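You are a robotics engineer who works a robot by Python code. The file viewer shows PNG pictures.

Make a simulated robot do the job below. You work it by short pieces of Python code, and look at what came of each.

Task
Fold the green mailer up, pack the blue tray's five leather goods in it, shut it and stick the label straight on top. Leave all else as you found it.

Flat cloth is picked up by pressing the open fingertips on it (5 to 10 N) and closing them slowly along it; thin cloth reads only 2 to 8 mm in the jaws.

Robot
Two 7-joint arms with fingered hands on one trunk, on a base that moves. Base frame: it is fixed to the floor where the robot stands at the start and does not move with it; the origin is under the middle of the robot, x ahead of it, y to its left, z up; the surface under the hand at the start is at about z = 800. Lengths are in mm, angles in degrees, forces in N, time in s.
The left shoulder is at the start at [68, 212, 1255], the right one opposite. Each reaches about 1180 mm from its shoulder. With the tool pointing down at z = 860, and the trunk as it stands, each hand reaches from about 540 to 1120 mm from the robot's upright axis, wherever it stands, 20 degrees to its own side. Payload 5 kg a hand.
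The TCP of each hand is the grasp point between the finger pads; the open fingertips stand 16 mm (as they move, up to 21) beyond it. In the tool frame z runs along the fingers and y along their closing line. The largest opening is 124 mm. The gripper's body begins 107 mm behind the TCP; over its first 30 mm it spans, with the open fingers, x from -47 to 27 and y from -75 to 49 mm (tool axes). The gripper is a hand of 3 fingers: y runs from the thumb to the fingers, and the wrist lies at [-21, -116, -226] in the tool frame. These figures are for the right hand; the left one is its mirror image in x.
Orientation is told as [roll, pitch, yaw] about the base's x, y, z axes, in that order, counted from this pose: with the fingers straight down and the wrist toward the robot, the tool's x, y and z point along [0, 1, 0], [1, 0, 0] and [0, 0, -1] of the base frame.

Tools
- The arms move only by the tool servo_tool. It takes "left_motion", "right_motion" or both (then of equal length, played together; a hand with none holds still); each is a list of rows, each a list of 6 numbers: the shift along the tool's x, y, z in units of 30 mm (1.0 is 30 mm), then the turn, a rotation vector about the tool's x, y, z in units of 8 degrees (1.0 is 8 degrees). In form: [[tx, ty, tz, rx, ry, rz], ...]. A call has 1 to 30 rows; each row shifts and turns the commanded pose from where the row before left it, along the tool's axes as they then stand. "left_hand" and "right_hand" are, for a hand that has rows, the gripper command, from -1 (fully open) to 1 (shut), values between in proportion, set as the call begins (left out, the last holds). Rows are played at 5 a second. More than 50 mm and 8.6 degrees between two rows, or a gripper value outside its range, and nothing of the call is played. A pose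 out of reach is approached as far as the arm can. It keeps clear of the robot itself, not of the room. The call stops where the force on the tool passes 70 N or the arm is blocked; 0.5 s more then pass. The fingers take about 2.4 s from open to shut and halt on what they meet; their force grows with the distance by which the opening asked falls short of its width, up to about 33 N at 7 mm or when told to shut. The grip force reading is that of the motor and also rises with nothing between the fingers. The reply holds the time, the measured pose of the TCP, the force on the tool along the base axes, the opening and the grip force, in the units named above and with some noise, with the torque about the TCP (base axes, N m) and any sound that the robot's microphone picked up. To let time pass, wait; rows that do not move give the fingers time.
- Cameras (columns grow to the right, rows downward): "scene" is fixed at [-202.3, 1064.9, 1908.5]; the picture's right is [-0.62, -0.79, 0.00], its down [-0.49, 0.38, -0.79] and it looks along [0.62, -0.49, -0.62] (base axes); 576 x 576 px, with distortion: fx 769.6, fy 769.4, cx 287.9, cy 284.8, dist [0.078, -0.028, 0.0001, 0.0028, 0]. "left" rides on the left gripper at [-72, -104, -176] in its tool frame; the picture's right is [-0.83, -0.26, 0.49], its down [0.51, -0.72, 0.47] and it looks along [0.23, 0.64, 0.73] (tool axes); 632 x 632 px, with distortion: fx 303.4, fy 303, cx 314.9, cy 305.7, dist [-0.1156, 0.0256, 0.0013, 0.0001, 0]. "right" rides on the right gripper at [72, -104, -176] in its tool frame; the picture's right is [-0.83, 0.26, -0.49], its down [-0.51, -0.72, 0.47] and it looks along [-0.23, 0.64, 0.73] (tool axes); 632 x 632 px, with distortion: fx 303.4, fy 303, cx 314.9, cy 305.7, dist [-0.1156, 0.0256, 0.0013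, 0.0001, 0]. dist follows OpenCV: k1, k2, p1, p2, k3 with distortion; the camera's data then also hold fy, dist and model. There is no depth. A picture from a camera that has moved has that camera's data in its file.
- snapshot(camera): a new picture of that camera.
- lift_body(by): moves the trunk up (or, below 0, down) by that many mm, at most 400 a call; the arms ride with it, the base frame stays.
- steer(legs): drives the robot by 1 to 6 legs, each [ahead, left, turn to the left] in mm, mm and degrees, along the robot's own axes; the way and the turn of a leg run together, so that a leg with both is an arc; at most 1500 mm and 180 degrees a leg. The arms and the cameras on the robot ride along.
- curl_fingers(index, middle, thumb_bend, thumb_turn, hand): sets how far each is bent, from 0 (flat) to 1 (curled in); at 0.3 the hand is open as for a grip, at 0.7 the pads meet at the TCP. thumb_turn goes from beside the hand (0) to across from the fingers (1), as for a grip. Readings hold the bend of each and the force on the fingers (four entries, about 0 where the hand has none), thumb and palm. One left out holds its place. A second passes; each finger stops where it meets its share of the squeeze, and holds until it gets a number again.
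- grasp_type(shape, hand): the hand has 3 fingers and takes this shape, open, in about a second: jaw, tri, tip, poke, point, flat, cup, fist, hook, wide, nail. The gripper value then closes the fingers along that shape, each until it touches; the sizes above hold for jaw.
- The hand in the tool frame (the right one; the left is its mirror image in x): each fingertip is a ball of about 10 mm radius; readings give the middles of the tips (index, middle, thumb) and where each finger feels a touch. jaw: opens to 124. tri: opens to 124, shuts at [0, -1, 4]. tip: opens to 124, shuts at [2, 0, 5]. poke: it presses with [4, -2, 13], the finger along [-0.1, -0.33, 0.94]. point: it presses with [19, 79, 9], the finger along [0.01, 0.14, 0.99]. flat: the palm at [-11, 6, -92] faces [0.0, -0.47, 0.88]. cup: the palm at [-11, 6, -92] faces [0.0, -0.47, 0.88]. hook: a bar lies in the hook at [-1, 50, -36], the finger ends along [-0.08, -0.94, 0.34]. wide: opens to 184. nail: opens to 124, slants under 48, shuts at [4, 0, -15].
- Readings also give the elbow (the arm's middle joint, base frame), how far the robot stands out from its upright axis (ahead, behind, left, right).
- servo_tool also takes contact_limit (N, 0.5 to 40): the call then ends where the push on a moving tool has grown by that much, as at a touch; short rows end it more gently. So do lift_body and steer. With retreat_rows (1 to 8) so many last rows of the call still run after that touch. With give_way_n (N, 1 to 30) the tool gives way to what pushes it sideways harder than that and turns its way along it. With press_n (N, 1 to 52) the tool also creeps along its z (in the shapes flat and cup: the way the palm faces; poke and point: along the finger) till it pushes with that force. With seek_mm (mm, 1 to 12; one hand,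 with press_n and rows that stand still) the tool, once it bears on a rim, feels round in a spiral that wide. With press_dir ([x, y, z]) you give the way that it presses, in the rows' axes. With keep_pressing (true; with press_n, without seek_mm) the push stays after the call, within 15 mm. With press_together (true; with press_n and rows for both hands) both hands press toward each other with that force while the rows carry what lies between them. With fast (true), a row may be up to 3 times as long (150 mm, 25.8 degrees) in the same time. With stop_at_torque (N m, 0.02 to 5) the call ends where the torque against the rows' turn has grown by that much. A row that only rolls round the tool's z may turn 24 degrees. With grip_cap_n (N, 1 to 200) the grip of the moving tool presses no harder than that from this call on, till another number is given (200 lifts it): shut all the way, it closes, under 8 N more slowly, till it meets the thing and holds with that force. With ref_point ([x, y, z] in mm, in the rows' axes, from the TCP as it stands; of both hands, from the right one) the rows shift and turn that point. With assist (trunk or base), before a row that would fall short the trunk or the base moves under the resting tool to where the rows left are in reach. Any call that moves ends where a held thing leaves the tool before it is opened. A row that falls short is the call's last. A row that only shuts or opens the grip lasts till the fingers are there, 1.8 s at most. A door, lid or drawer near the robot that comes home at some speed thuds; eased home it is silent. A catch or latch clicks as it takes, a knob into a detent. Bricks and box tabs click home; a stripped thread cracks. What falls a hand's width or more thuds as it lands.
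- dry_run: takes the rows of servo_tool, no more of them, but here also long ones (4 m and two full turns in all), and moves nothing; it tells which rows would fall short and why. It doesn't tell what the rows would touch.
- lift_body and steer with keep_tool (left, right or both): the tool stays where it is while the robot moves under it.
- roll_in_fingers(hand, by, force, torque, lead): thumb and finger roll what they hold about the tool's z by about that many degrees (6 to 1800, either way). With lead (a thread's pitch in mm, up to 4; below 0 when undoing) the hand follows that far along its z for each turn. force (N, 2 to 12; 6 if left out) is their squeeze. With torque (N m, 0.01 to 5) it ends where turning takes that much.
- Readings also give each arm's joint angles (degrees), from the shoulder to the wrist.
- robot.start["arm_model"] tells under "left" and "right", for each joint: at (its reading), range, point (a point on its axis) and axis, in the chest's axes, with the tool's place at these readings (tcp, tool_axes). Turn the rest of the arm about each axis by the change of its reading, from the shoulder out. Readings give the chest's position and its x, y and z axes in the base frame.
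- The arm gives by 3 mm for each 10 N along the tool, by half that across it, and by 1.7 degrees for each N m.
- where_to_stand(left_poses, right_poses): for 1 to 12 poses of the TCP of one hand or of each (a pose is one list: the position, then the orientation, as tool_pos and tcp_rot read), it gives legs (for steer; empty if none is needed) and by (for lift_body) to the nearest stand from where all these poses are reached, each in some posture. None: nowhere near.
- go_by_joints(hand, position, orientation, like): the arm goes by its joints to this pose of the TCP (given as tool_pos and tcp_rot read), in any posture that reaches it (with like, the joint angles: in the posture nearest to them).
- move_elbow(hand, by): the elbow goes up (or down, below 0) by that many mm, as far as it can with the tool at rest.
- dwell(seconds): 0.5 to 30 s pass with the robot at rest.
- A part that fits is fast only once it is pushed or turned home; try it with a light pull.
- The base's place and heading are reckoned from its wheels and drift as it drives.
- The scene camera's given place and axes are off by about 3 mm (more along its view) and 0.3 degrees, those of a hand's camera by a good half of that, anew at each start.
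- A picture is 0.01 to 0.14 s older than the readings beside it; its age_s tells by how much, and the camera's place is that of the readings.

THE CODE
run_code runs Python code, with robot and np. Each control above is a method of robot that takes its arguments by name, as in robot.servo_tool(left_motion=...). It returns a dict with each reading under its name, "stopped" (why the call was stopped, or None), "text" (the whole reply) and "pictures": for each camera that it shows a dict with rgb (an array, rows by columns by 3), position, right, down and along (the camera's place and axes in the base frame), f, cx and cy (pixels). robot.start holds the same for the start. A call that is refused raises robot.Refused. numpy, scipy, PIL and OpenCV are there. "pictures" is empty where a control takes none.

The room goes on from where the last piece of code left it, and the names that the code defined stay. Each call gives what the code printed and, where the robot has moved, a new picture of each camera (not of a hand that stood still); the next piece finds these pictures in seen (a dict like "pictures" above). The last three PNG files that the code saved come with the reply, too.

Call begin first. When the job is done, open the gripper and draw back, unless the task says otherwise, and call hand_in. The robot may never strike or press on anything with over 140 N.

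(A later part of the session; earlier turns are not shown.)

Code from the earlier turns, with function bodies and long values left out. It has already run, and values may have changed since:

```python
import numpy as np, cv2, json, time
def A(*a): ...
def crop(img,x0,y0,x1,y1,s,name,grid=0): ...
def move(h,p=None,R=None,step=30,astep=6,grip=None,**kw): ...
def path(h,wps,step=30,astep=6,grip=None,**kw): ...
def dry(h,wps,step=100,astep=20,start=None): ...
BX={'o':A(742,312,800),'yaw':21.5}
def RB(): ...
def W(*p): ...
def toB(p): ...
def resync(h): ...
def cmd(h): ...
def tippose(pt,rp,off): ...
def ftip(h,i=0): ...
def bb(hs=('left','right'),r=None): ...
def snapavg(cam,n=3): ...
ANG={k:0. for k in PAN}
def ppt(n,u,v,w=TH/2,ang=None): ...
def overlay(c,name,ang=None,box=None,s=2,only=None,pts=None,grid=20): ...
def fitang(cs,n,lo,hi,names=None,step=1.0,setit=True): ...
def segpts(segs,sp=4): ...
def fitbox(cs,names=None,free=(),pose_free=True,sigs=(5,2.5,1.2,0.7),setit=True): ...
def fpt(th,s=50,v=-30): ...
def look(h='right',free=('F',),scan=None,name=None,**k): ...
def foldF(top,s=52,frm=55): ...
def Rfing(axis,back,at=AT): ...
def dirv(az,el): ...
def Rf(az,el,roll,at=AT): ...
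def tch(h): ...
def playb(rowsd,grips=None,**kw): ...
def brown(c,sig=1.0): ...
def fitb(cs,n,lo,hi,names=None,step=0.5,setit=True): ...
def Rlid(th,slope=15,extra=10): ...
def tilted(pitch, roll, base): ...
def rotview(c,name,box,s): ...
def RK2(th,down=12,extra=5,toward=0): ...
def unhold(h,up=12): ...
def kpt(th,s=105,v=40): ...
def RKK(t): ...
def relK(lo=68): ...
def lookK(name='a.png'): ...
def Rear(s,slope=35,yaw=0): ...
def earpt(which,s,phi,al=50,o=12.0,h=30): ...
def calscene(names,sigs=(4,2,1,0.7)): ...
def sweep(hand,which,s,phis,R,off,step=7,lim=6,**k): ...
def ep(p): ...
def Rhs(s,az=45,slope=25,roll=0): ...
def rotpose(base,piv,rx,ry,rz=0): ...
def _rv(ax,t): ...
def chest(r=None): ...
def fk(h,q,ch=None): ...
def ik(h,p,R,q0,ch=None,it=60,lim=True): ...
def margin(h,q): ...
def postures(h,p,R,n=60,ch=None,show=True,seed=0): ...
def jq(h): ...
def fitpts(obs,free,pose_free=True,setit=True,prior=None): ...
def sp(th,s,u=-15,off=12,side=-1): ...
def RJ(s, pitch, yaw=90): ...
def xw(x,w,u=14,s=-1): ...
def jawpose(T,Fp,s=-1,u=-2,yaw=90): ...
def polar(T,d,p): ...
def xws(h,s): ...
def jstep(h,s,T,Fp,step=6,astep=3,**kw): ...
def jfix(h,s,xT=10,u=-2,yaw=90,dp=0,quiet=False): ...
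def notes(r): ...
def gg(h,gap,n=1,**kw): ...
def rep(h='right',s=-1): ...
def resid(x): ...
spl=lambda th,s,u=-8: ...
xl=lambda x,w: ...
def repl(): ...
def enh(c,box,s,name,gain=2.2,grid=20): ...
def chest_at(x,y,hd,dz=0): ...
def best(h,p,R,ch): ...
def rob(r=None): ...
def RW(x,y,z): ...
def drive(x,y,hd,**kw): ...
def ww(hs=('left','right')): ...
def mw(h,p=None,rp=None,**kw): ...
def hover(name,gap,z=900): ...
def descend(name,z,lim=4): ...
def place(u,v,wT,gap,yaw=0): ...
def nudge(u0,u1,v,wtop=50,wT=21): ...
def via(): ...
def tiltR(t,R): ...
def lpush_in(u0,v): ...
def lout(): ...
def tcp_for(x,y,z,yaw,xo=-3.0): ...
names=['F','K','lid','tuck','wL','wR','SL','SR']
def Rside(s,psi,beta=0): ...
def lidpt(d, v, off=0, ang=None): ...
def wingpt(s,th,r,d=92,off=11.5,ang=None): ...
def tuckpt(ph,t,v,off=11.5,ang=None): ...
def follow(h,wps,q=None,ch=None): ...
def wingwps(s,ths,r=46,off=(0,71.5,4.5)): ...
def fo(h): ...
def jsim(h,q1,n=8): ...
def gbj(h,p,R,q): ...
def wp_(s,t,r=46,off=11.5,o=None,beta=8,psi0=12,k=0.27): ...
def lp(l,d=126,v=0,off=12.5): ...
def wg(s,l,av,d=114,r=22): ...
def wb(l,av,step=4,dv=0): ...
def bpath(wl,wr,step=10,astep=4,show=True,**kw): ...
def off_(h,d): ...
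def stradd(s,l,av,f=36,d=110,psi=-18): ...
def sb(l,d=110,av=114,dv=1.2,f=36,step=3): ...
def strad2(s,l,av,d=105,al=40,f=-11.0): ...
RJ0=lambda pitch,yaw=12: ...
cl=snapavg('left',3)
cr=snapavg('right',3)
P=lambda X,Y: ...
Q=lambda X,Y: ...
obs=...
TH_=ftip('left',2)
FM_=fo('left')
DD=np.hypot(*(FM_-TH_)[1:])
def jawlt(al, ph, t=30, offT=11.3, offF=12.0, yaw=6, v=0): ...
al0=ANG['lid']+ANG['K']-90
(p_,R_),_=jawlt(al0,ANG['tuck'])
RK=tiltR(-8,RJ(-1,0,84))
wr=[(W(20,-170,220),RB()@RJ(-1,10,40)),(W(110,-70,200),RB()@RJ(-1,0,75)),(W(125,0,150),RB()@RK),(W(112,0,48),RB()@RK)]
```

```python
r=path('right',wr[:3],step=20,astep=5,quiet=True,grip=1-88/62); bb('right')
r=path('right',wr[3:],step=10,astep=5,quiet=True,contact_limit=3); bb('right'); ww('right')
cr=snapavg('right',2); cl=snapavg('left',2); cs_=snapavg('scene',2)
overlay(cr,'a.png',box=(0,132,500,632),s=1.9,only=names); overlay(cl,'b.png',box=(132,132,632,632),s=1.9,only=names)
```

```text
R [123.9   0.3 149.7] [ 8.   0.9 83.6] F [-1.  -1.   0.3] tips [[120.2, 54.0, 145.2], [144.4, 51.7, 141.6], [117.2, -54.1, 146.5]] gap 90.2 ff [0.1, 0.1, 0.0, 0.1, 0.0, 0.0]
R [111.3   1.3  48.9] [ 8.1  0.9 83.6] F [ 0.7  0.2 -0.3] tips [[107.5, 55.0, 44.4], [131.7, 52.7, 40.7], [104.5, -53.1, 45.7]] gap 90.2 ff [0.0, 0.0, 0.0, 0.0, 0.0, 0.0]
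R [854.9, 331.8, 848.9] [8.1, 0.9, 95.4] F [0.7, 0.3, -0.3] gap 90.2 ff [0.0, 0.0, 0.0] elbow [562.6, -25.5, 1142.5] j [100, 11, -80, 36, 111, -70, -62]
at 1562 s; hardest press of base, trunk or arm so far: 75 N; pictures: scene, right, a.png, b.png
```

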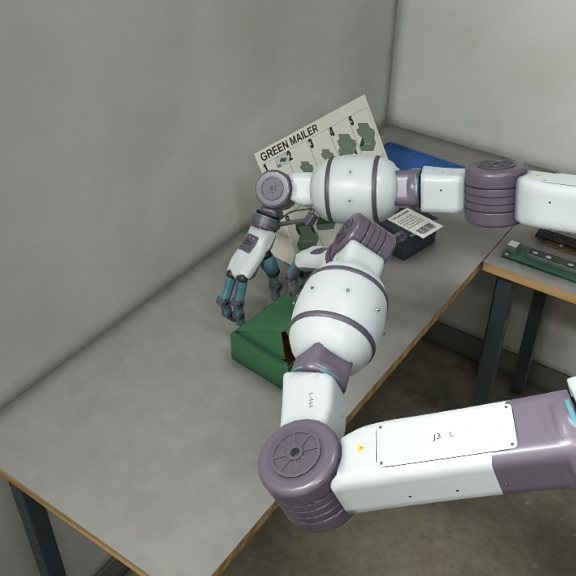

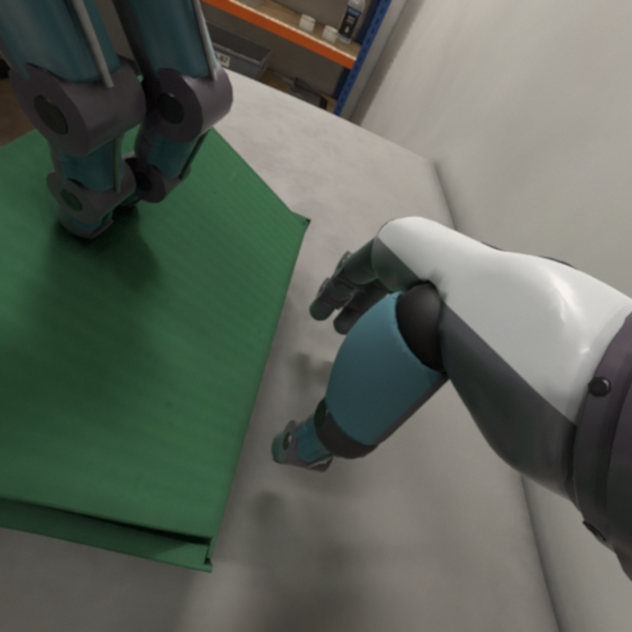

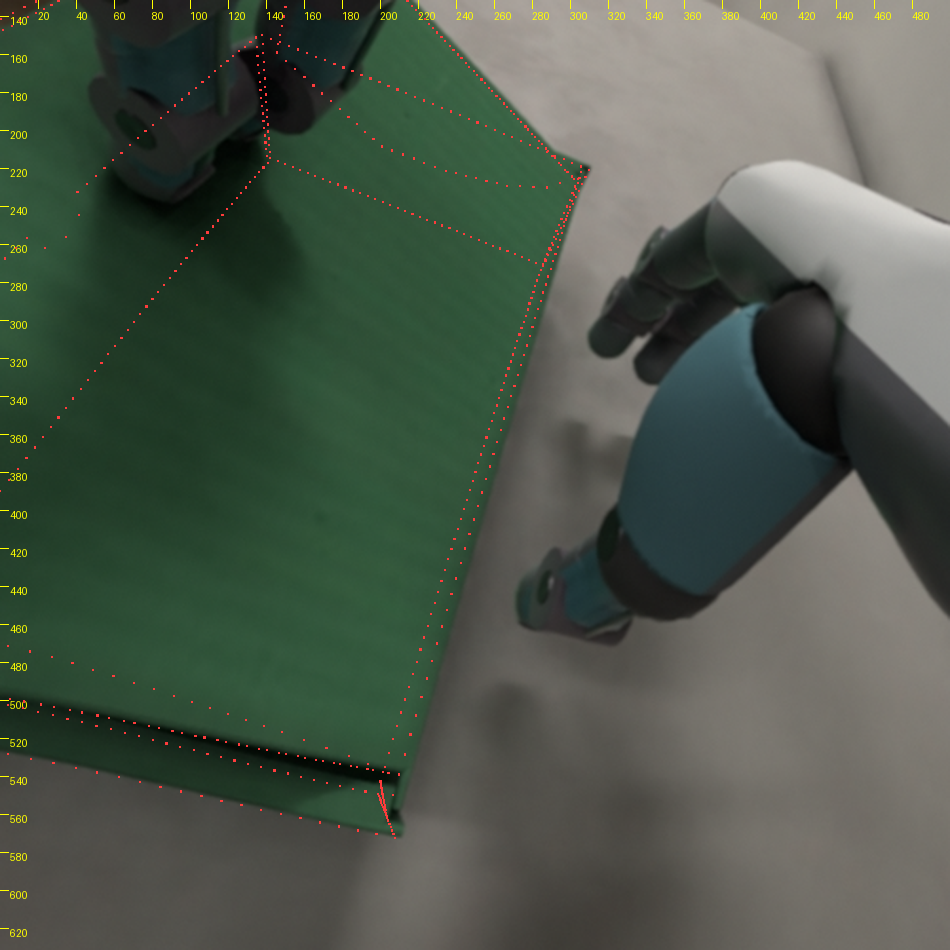

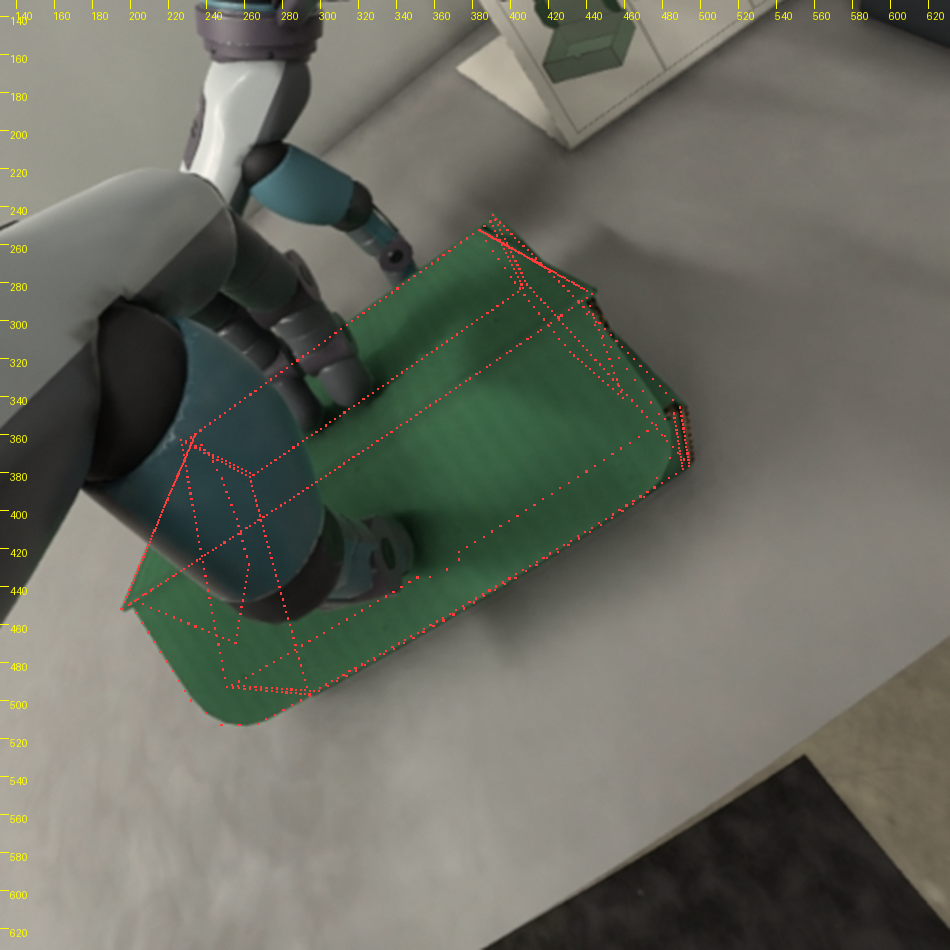

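```python
p_,R_=cmd('right'); RK=tiltR(-8,RJ(-1,0,85.5))
move('right',p_+RB()@A(-17.5,0,0),RB()@RK,step=3,quiet=True); bb('right')
for al,ph in ((59,80),(58,95),(58,108)):
    (p_,R_),info=jawlt(al,ph); r=move('left',p_,R_,step=2,astep=1.5,quiet=True); print(al,ph); bb()
    if r['stopped'] or np.linalg.norm(r['left_ft_force'])>12: break
cr=snapavg('right',2); cl=snapavg('left',2); cs_=snapavg('scene',2); ANG['lid']=58+90-ANG['K']; ANG['tuck']=100
overlay(cl,'b.png',box=(150,200,550,600),s=2.4,only=['F','lid','tuck']); crop(cs_,220,280,340,400,7,'c.png')
```

```text
R [94.4  0.9 47.4] [ 8.3  0.7 85.1] F [-0.6  0.1  0.2] tips [[89.3, 54.5, 43.1], [113.5, 52.9, 39.4], [89.1, -53.6, 44.0]] gap 90.2 ff [0.1, 0.0, 0.0, 0.0, 0.0, 0.0]
59 80
L [-47.3  -3.4 141. ] [ 0.2 -4.9 -6.1] F [-1.8 -0.2  0.4] tips [[-15.1, -15.1, 139.0], [-13.1, 8.5, 138.6], [-81.6, 0.2, 135.0]] gap 46.8 ff [0.0, 0.1, 0.0, 0.0, 2.0, 0.1]
R [94.4  0.9 47.8] [ 8.3  0.7 85.1] F [ 0.3 -0.2 -0.1] tips [[89.3, 54.5, 43.5], [113.5, 52.9, 39.8], [89.1, -53.6, 44.4]] gap 90.2 ff [0.0, 0.0, 0.0, 0.0, 0.0, 0.0]
58 95
L [-42.2  -3.1 138.1] [ 0.2 -7.6 -6. ] F [-3.4  0.4  0.5] tips [[-9.8, -14.7, 137.7], [-7.8, 8.9, 137.3], [-75.0, 0.1, 129.9]] gap 45.0 ff [0.0, 0.1, 0.0, 0.0, 3.2, 0.0]
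R [94.5  0.9 47.9] [ 8.3  0.7 85.2] F [ 1.3 -0.4 -0.1] tips [[88.9, 50.5, 43.4], [112.9, 49.1, 40.6], [90.8, -46.1, 44.3]] gap 78.7 ff [0.4, 0.1, 0.0, 0.0, 0.6, 0.0]
58 108
L [-36.3  -4.3 134.2] [ 0.2 -8.6 -6. ] F [-4.3  0.7  1.8] tips [[-4.0, -15.9, 134.4], [-1.9, 7.7, 134.0], [-69.9, -0.3, 125.6]] gap 45.9 ff [0.1, 0.0, 0.0, 0.0, 5.1, 0.0]
R [94.6  1.  47.9] [ 8.3  0.7 85.2] F [ 2.   0.5 -0.9] tips [[90.9, 53.1, 43.8], [112.8, 52.7, 40.2], [90.9, -50.8, 44.8]] gap 86.3 ff [0.7, 0.1, 0.1, 0.0, 1.3, 0.0]
at 1567 s; hardest press of base, trunk or arm so far: 75 N; pictures: scene, right, left, b.png, c.png
```

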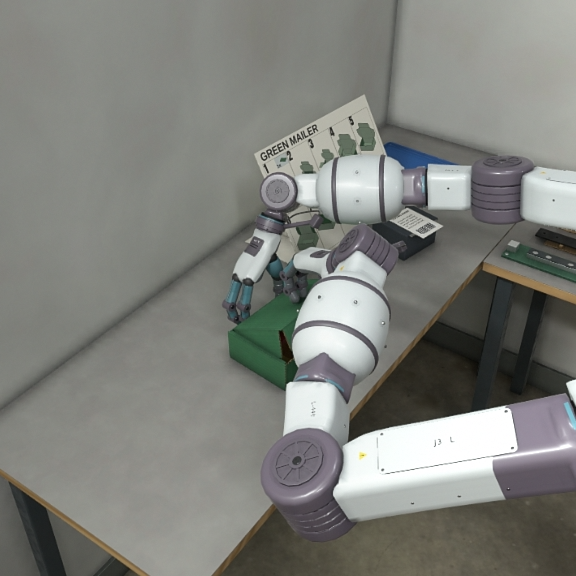

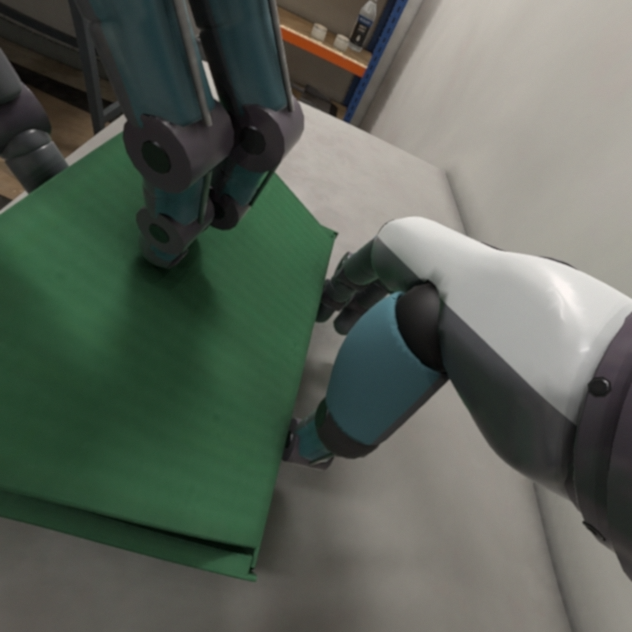

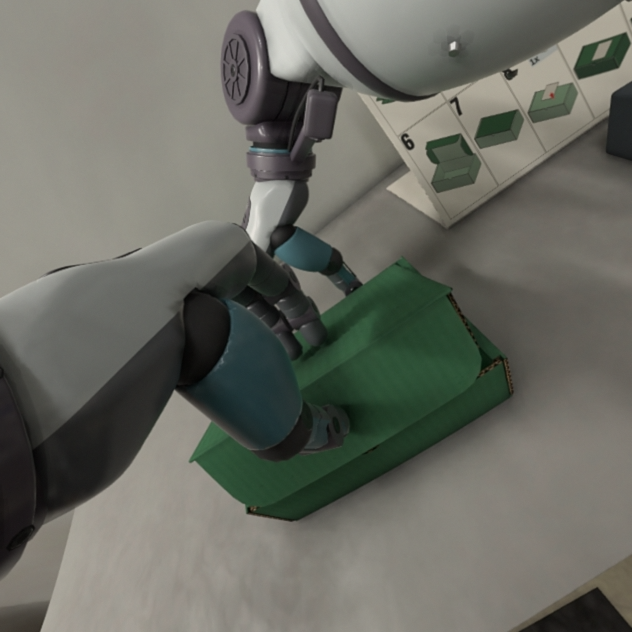

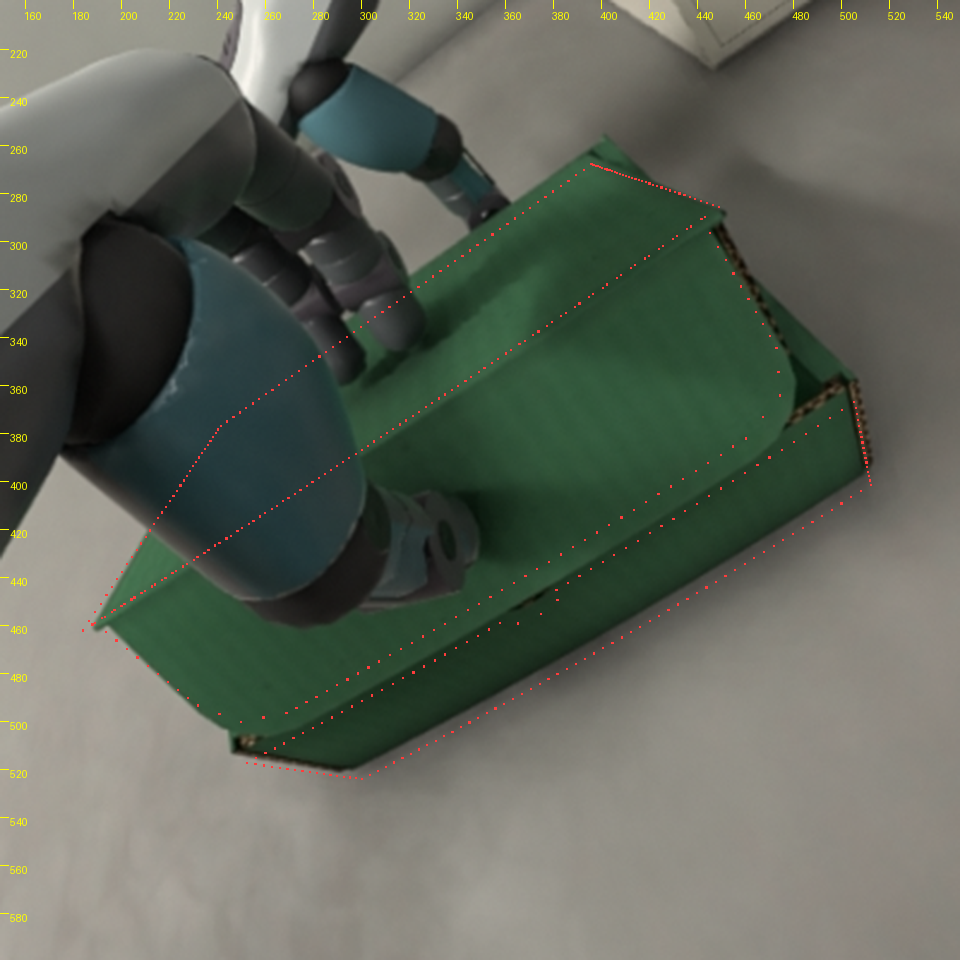

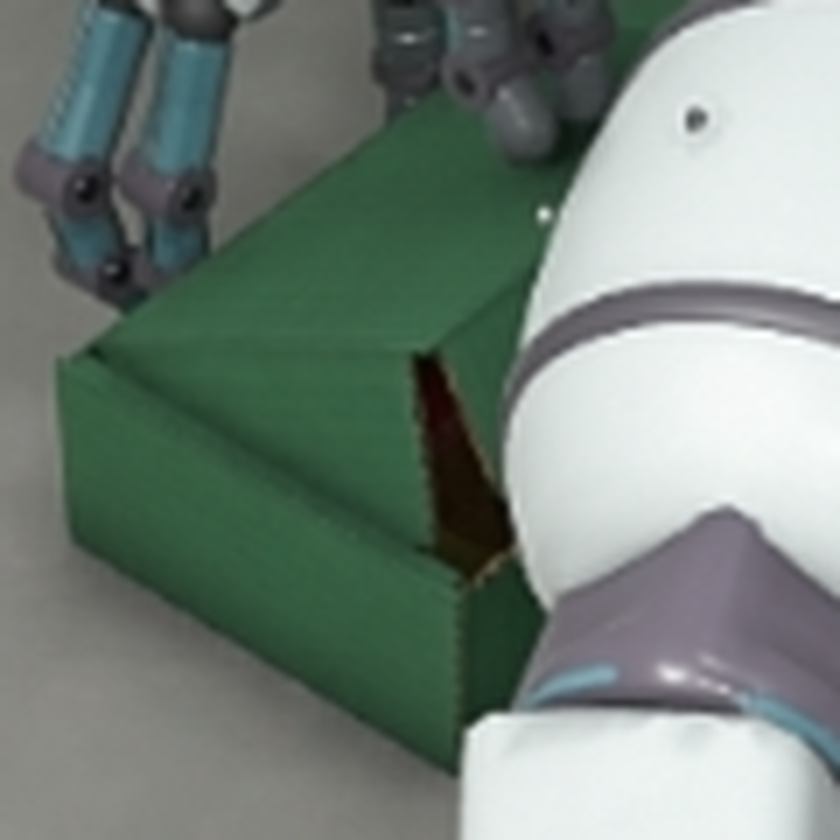

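```python
Q=lambda X,Y:(150+X/2.4-.5,200+Y/2.4-.5)
obs=[(cl,'lid',293.6,-106.7,Q(724,214)),(cl,'lid',293.6,106.7,Q(96,628)),(cl,'lid',146.2,-106.7,Q(592,157)),(cl,'SR',-76,-189,Q(855,382)),(cl,'SR',-76,-118.3,Q(871,462)),(cl,'SL',-76,189,Q(234,749)),(cl,'SL',-76,118.3,Q(345,767)),(cl,'SR',76,-189,Q(606,138)),
(cr,'SR',76,-189,(256,578)),(cr,'SL',76,189,(336,233))]
fitpts(obs,['lid','K']); print(BX,fitang([cl],'tuck',75,115),fitb(cl,'F',80,100,setit=False))
def rep(): print('al',round(ANG['lid']+ANG['K']-90,1),'hinge',lidpt(0,0).round(1),'C',lidpt(147.4,0).round(1),'Ftop',ppt('F',-146.5,0).round(1),'edge',tuckpt(ANG['tuck'],64.4,0,0).round(1))
rep(); bb(); print(tuckpt(ANG['tuck'],30,0,11.3).round(1))
overlay(cl,'b.png',box=(150,200,550,600),s=2.4,only=['F','lid','tuck','SR','SL'])
```

```text
shift [ 6.2 -0.3  0.1] {'lid': 56.0, 'K': 94.0} res [-1.   0.  -0.1  1.  -1.8  1.2 -2.5 -1.9 -1.   1.7  1.9 -1.   3.4  0.4
 -1.2  0.2 -2.2  0.8  0.4  1. ]
{'o': array([752.36282554, 308.80619527, 800.        ]), 'yaw': np.float64(11.86237671561479)} (91.0, 38.9, 10.5) ('F', 89.0, 0.6, -0.02)
al 60.0 hinge [70.6  0.  71.7] C [-57.    0.  145.5] Ftop [-76.7   0.   72.1] edge [-88.3   0.   89.1]
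L [-42.5  -4.  134.2] [ 0.2 -8.6 -6.1] F [-4.3  0.7  1.8] tips [[-10.2, -15.6, 134.4], [-8.1, 8.0, 134.0], [-76.1, 0.1, 125.6]] gap 45.9 ff [0.1, 0.0, 0.0, 0.0, 5.1, 0.0]
R [88.4  1.2 47.9] [ 8.3  0.7 85.1] F [ 2.   0.5 -0.9] tips [[84.8, 53.3, 43.8], [106.6, 52.8, 40.2], [84.6, -50.7, 44.8]] gap 86.3 ff [0.7, 0.1, 0.1, 0.0, 1.3, 0.0]
[-81.5   0.  124.7]
at 1567 s; hardest press of base, trunk or arm so far: 75 N; pictures: b.png
```

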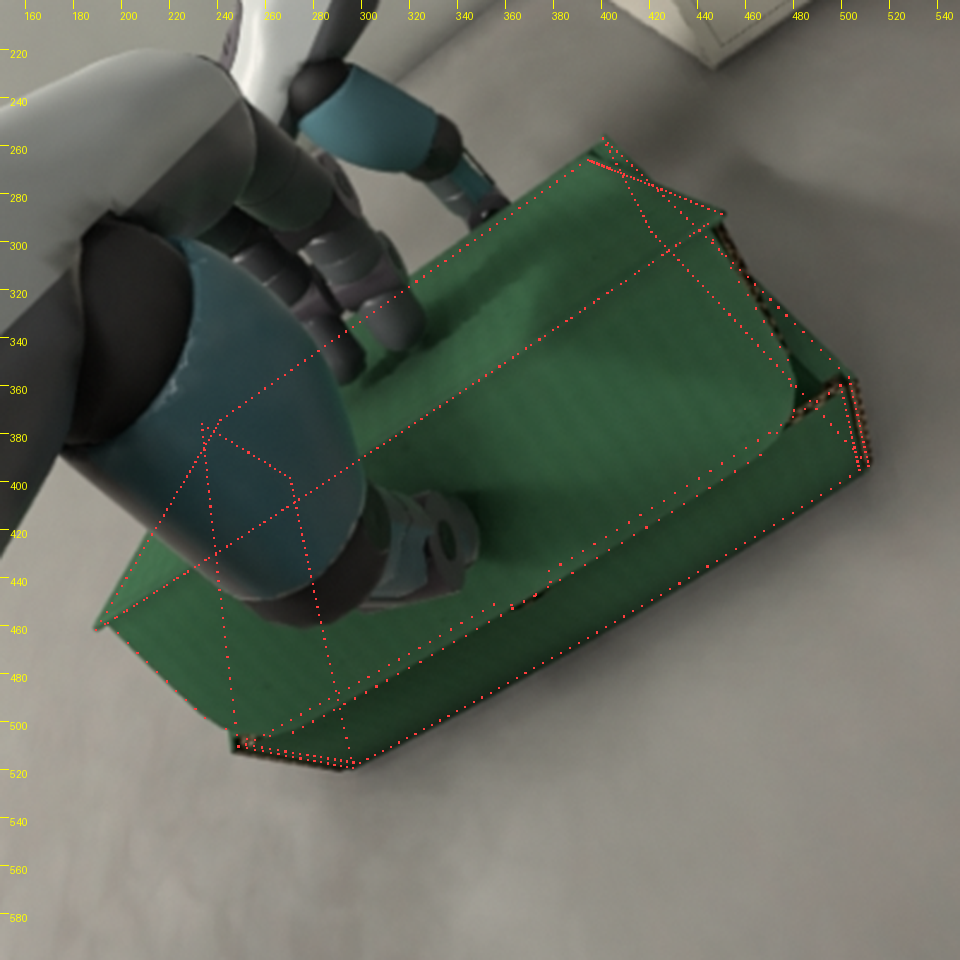

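```python
def thumbto(T,pit,step=2):
    r=move('left',*tippose(T,RJ(1,pit,6),TH_),step=step,astep=1.5,quiet=True); bb(); return r
Tc=toB(cmd('left')[0]+cmd('left')[1]@TH_); print(Tc.round(1))
thumbto(Tc+A(8.5,0,-4.5),12)
cl=snapavg('left',3); cr=snapavg('right',2); cs_=snapavg('scene',2)
crop(cl,150,200,550,600,2.4,'b.png',grid=20); crop(cs_,220,280,340,400,7,'c.png')
```

```text
[-76.5   0.4 123.5]
L [-35.8  -3.2 131.9] [  0.2 -11.7  -6. ] F [-5.1  0.   2.9] tips [[-3.5, -14.8, 133.9], [-1.5, 8.8, 133.5], [-68.2, 0.3, 122.0]] gap 46.1 ff [0.1, 0.0, 0.0, 0.0, 6.7, 0.1]
R [88.6  1.9 48.7] [ 8.3  0.7 85. ] F [ 4.5  0.2 -0.2] tips [[85.1, 54.1, 44.6], [107.0, 53.5, 41.0], [85.3, -51.0, 44.9]] gap 86.2 ff [2.3, 0.0, 0.0, 0.0, 2.3, 0.1]
at 1569 s; hardest press of base, trunk or arm so far: 75 N; pictures: scene, left, b.png, c.png
```

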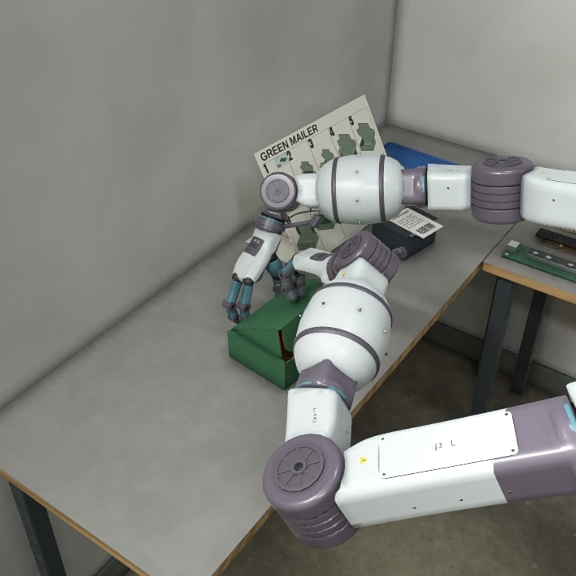

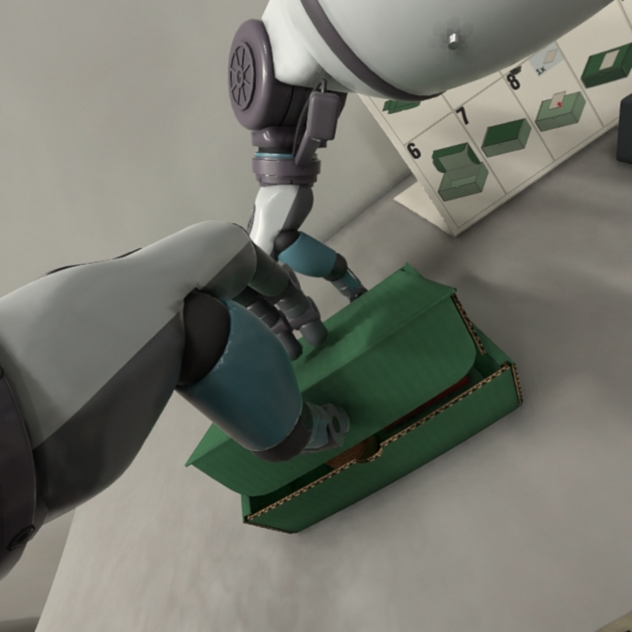

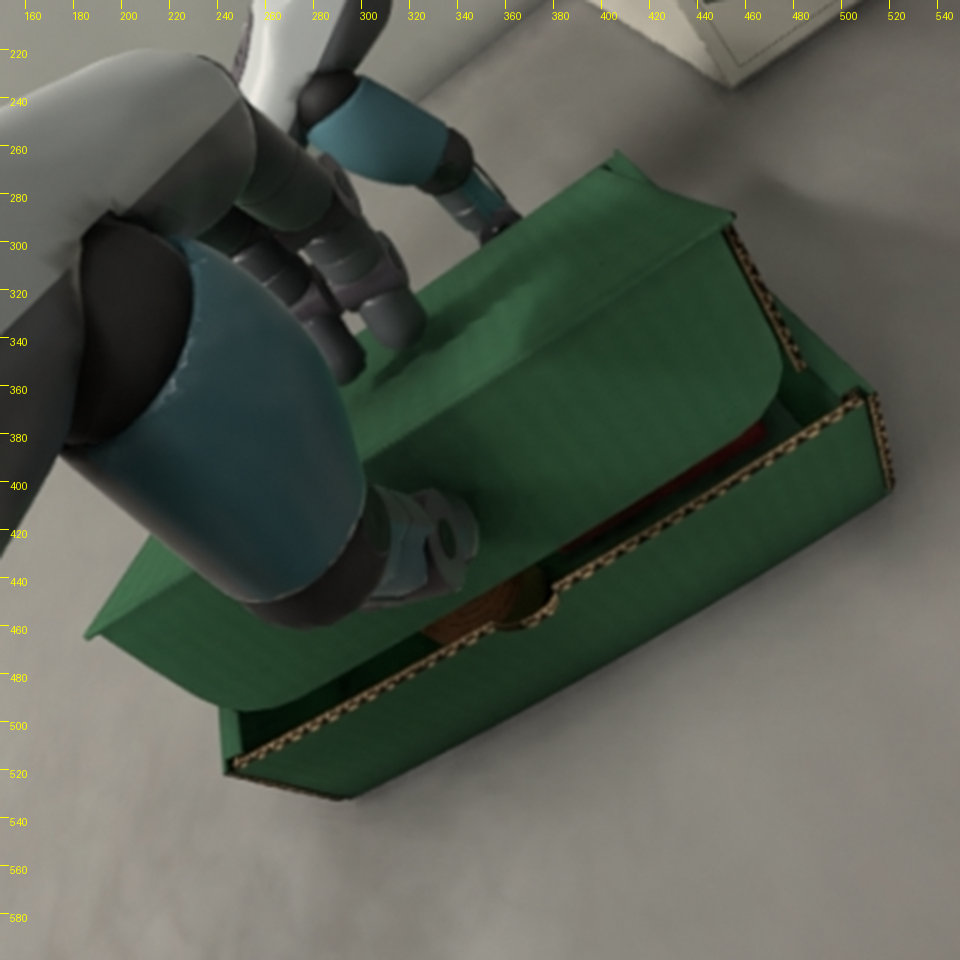

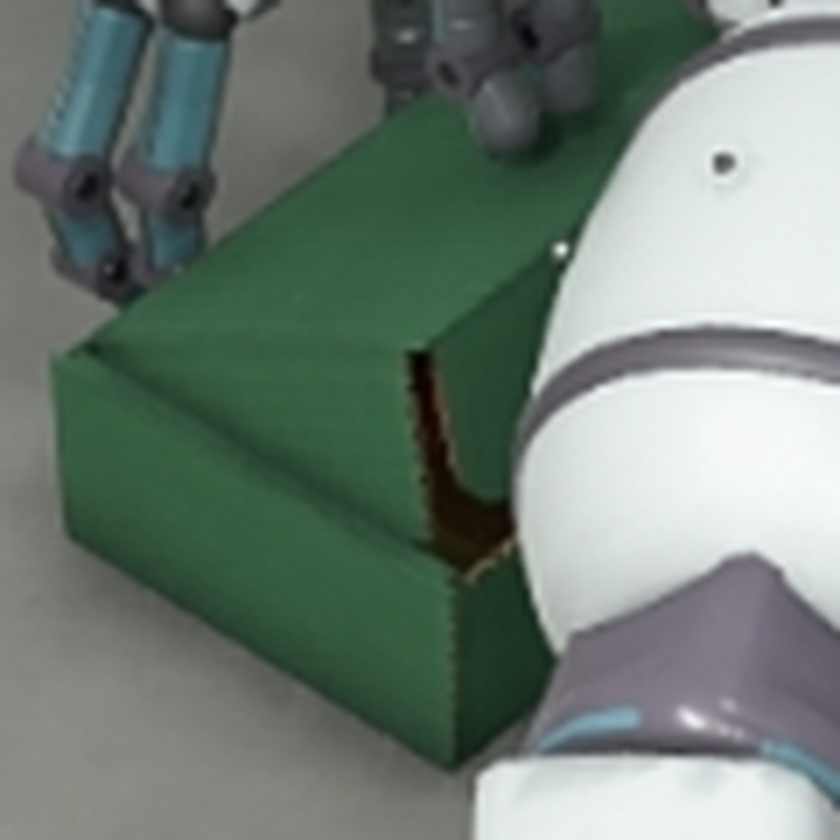

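```python
obs=[(cl,'lid',293.6,-106.7,Q(733,216)),(cl,'lid',293.6,106.7,Q(88,636)),(cl,'lid',146.2,-106.7,Q(600,172)),(cl,'SR',-76,-189,Q(875,394)),(cl,'SR',-76,-118.3,Q(891,487)),(cl,'SL',-76,189,Q(227,772)),(cl,'SL',-76,118.3,Q(345,797)),(cl,'SR',76,-189,Q(615,152))]
fitpts(obs,['lid','K']); print(BX,fitang([cl],'tuck',90,125),fitb(cl,'F',80,100))
rep(); e=tuckpt(ANG['tuck'],64.4,0,0); h_=lidpt(0,0); print('edge radius',np.linalg.norm(e-h_).round(1),'wall',np.linalg.norm(ppt('F',-146.5,0)-h_).round(1)); bb()
overlay(cl,'b.png',box=(150,200,550,600),s=2.4,only=['F','lid','tuck','SR','SL']); overlay(cs_,'c.png',box=(220,280,340,400),s=7,only=['F','lid','tuck','SL','wL'])
```

```text
shift [ 0.5 -0.9 -0.1] {'lid': 58.8, 'K': 92.1} res [-0.2  0.1 -0.4  0.3 -0.4 -0.5 -1.9 -0.7  0.8  1.6  0.5 -1.   1.9  0.7
  1.1  0.2]
{'o': array([753.06558506, 308.0119913 , 800.        ]), 'yaw': np.float64(11.795844585136148)} (106.0, 49.1, 21.8) ('F', 89.5, 5.33, -0.12)
al 60.8 hinge [73.   0.  71.8] C [-55.7   0.  143.7] Ftop [-76.1   0.   72.1] edge [-70.4   0.   81. ]
edge radius 143.7 wall 149.1
L [-36.3  -2.3 131.9] [  0.2 -11.7  -5.9] F [-5.1  0.   2.9] tips [[-4.0, -13.9, 133.9], [-2.0, 9.7, 133.5], [-68.7, 1.1, 122.0]] gap 46.1 ff [0.1, 0.0, 0.0, 0.0, 6.7, 0.1]
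R [88.1  2.9 48.7] [ 8.3  0.7 85.1] F [ 4.5  0.2 -0.2] tips [[84.5, 55.1, 44.6], [106.4, 54.6, 41.0], [84.8, -50.0, 44.9]] gap 86.2 ff [2.3, 0.0, 0.0, 0.0, 2.3, 0.1]
at 1569 s; hardest press of base, trunk or arm so far: 75 N; pictures: b.png, c.png
```

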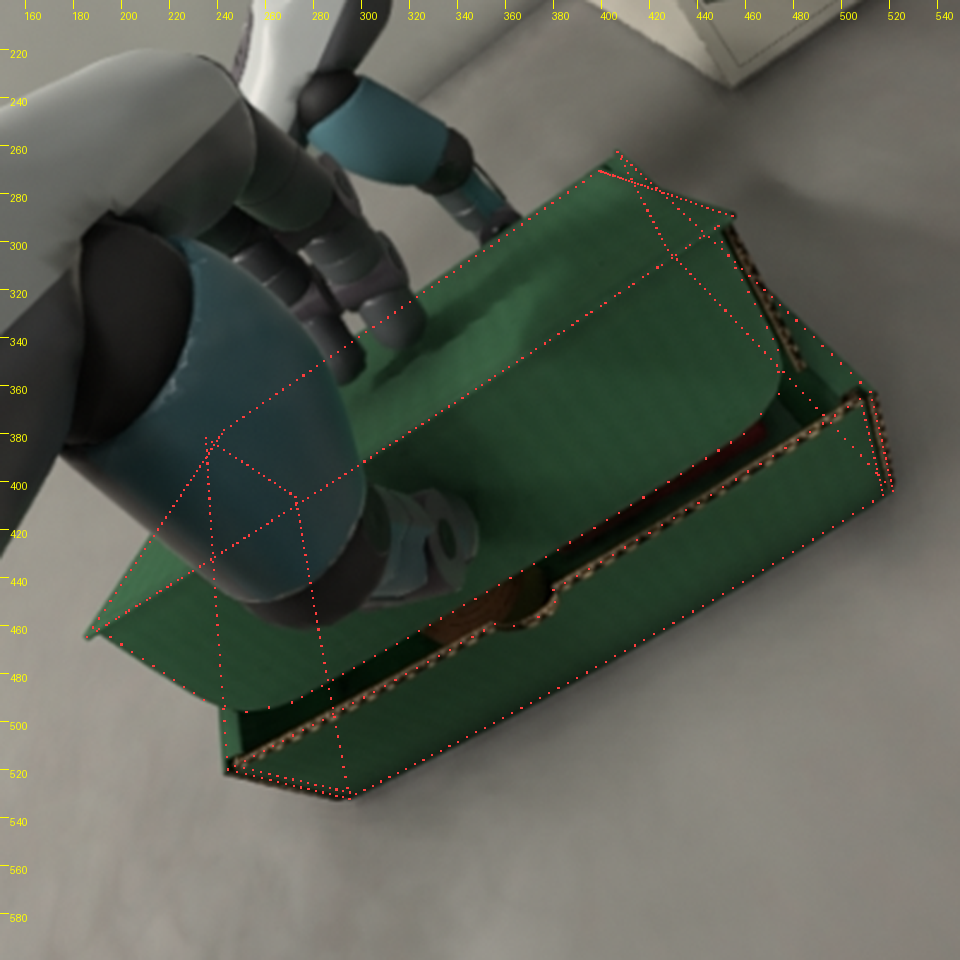

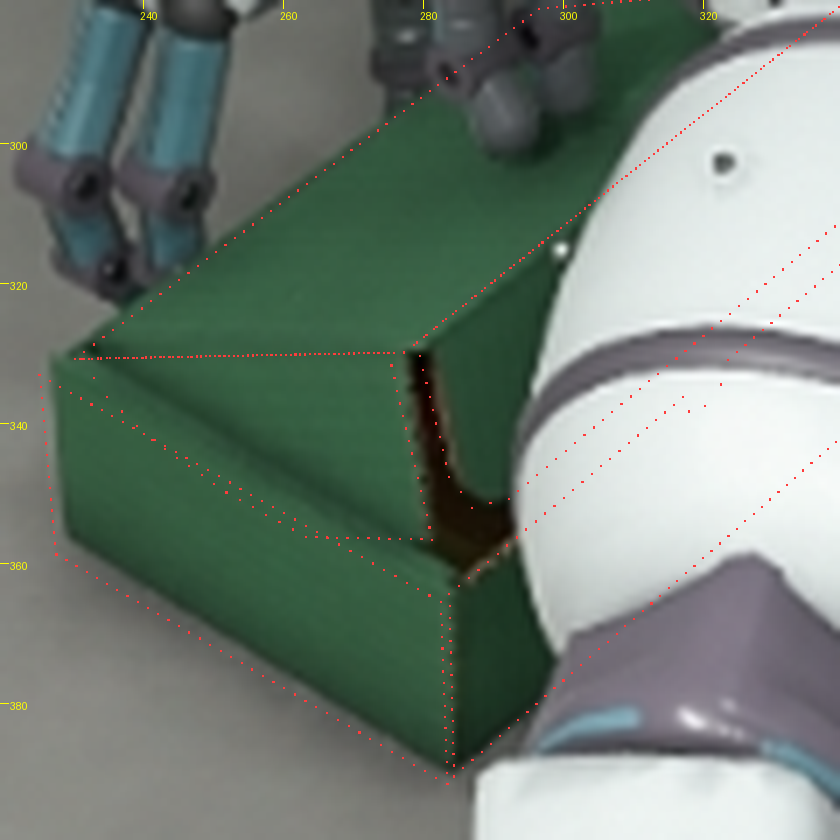

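```python
HG=lidpt(0,0); Tc=toB(cmd('left')[0]+cmd('left')[1]@TH_); rv=Tc-HG; rad=np.hypot(rv[0],rv[2]); an=np.degrees(np.arctan2(-rv[0],rv[2])); print(rad,an)
def arcT(a,r_): return A(HG[0]-r_*np.sin(np.radians(a)),Tc[1],HG[2]+r_*np.cos(np.radians(a)))
for da,dr in ((1,1),(4,1.3),(7.5,1),(11,0)):
    print(da); r=thumbto(arcT(an+da,rad-dr),10+da)
    if r['stopped'] or np.linalg.norm(r['left_ft_force'])>11: break
cl=snapavg('left',3); cs_=snapavg('scene',2)
crop(cl,150,200,570,600,2.3,'b.png',grid=20); crop(cs_,220,280,340,400,7,'c.png')
```

```text
149.14526556038481 71.53651932863282
1
L [-36.6  -1.6 130.9] [  0.2 -10.7  -6. ] F [-6.2  0.4  2.3] tips [[-4.3, -13.2, 132.3], [-2.2, 10.4, 131.9], [-69.5, 2.0, 121.2]] gap 44.8 ff [0.0, 0.0, 0.0, 0.0, 6.8, 0.1]
R [88.3  2.9 49.1] [ 8.3  0.7 85.1] F [ 4.9 -0.6  0.1] tips [[84.7, 55.0, 45.0], [106.6, 54.5, 41.4], [85.0, -50.1, 45.3]] gap 86.2 ff [2.8, 0.0, 0.0, 0.0, 2.6, 0.0]
4
L [-37.7  -2.8 122.5] [  0.2 -13.7  -6.1] F [-5.7 -0.9  2.2] tips [[-5.6, -14.4, 125.6], [-3.5, 9.2, 125.2], [-69.2, -0.1, 111.7]] gap 45.8 ff [0.0, 0.0, 0.1, 0.1, 6.0, 0.1]
R [88.1  2.7 48.9] [ 8.3  0.7 85. ] F [6.6 0.8 0.1] tips [[84.5, 55.1, 44.6], [106.4, 54.3, 41.2], [85.8, -50.6, 44.8]] gap 86.3 ff [3.2, 0.1, 0.0, 0.0, 3.2, 0.0]
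7.5
L [-41.5  -3.5 115.4] [  0.2 -17.2  -6.1] F [-5.8  0.1  2. ] tips [[-9.6, -15.1, 120.5], [-7.4, 8.5, 120.1], [-72.6, 0.1, 101.6]] gap 44.6 ff [0.0, 0.0, 0.0, 0.1, 5.0, 0.0]
R [88.1  2.8 48.8] [ 8.3  0.7 85. ] F [5.5 0.1 0.2] tips [[84.5, 55.2, 44.5], [106.5, 54.4, 41.1], [85.9, -50.5, 44.7]] gap 86.3 ff [2.9, 0.0, 0.1, 0.0, 2.9, 0.0]
11
L [-44.6  -2.7 107.8] [  0.3 -20.8  -6.1] F [-3.9  1.   1. ] tips [[-13.0, -14.2, 115.0], [-10.9, 9.4, 114.6], [-73.7, 0.2, 92.4]] gap 44.5 ff [0.0, 0.1, 0.0, 0.1, 3.9, 0.0]
R [88.2  2.8 48.7] [ 8.3  0.7 85. ] F [ 6.1 -0.2 -0.3] tips [[84.6, 55.2, 44.4], [106.6, 54.4, 41.0], [86.0, -50.5, 44.6]] gap 86.3 ff [2.9, 0.0, 0.1, 0.0, 2.7, 0.0]
at 1573 s; hardest press of base, trunk or arm so far: 75 N; pictures: scene, left, b.png, c.png
```

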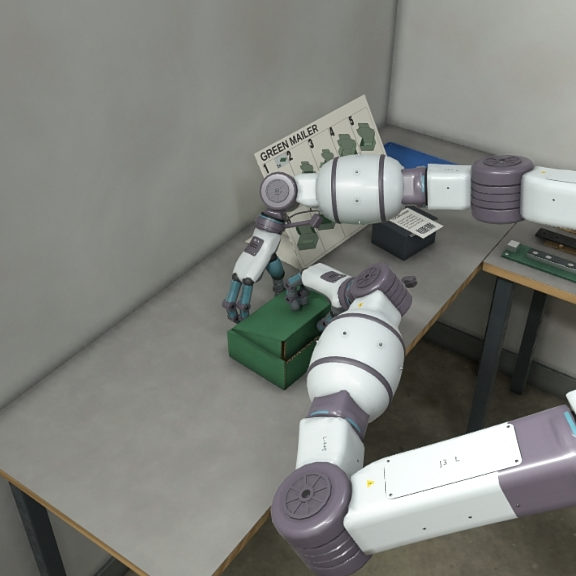

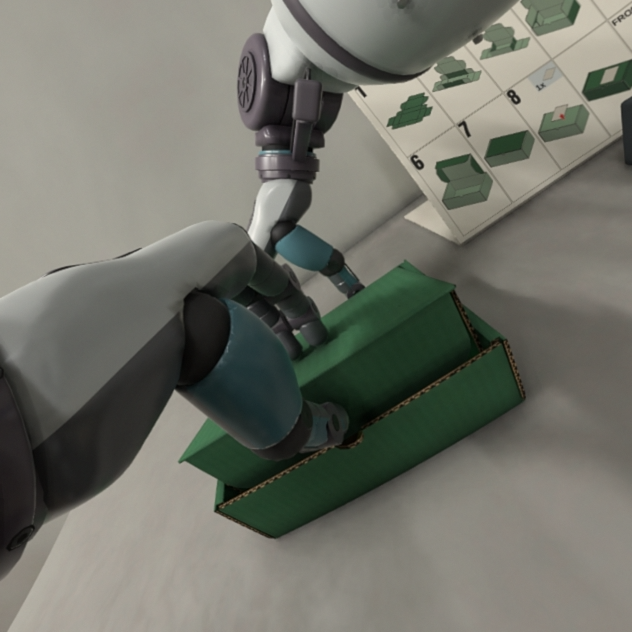

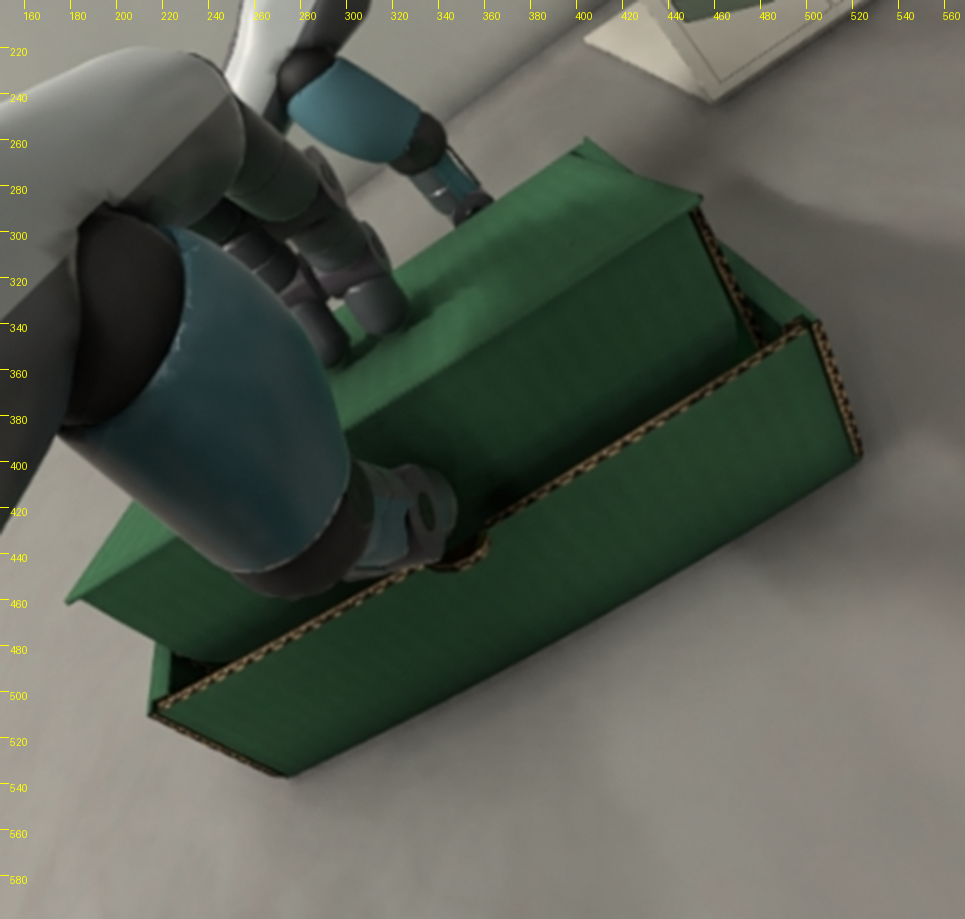

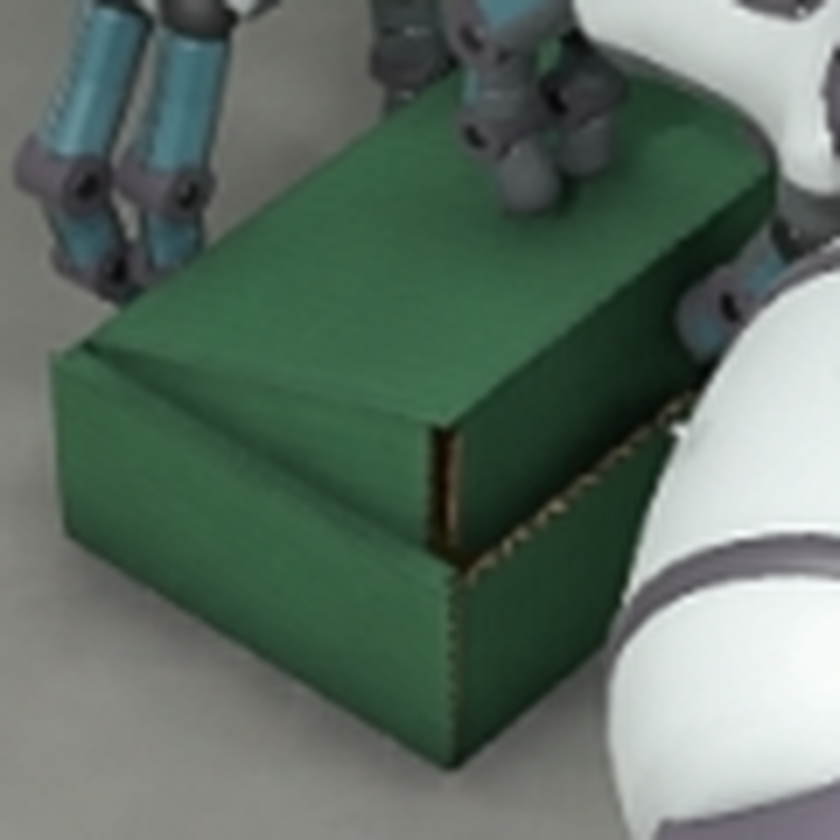

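```python
FM_=fo('left')
def fing(al,d,pit,step=2,**kw):
    a=dict(ANG); a['lid']=al+90-a['K']; r=move('left',*tippose(lidpt(d,0,12.0,a),RJ(1,pit,4),FM_),step=step,astep=1.5,quiet=True,**kw); print(al,end=' '); bb('left'); return r
fing(72.5,102,19); fing(73,116,13)
for al,d,pit in ((77,116,10),(81,116,6),(85,116,3)):
    r=fing(al,d,pit)
    if r['stopped'] or np.linalg.norm(r['left_ft_force'])>10: break
bb('right')
cl=snapavg('left',3); cs_=snapavg('scene',2)
crop(cl,150,200,570,600,2.3,'b.png',grid=20); crop(cs_,220,280,340,400,7,'c.png')
```

```text
72.5 L [-51.4  -2.7 109.6] [  0.2 -19.1  -4.4] F [0.8 0.1 2. ] tips [[-19.4, -13.3, 115.8], [-16.7, 10.9, 115.9], [-81.3, 0.3, 95.5]] gap 47.1 ff [0.7, 1.9, 0.0, 0.0, 0.8, 0.1]
73 L [-56.4  -1.8 111.9] [  0.3 -17.1  -4.2] F [ 0.3 -0.5  1.4] tips [[-24.0, -12.1, 116.5], [-22.6, 10.6, 116.8], [-87.8, 0.5, 98.3]] gap 46.6 ff [0.0, 1.9, 0.1, 0.1, 0.0, 0.1]
  STOPPED: stopped in row 4 (right hand): the held thing left the tool; the commanded pose is now the measured one
77 L [-70.6  -1.9 108.8] [ -0.1 -10.1  -3.8] F [1.4 0.2 1.3] tips [[-37.7, -12.0, 109.4], [-36.9, 10.8, 110.4], [-103.4, 0.2, 99.2]] gap 46.7 ff [0.0, 1.2, 0.0, 0.1, 0.0, 0.0]
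81 L [-73.8  -1.4 103.9] [ 0.  -6.  -3.8] F [-0.1 -0.3  2.1] tips [[-41.0, -11.4, 102.1], [-39.8, 12.6, 102.5], [-107.3, 0.9, 96.7]] gap 46.6 ff [0.6, 1.3, 0.1, 0.0, 0.1, 0.0]
85 L [-73.3  -2.   96.1] [-0.2 -3.3 -3.9] F [ 0.1 -0.8  0. ] tips [[-40.8, -14.0, 92.6], [-40.7, 10.4, 93.4], [-107.1, 0.3, 90.4]] gap 47.6 ff [0.1, 0.1, 0.0, 0.0, 0.1, 0.0]
R [87.9  1.7 46.9] [ 8.3  0.7 85.1] F [-0.  -1.1  0.2] tips [[84.2, 54.9, 43.2], [106.4, 54.4, 38.7], [83.2, -52.5, 43.9]] gap 88.8 ff [0.1, 0.0, 0.0, 0.0, 0.1, 0.1]
at 1580 s; hardest press of base, trunk or arm so far: 75 N; pictures: scene, left, b.png, c.png
```

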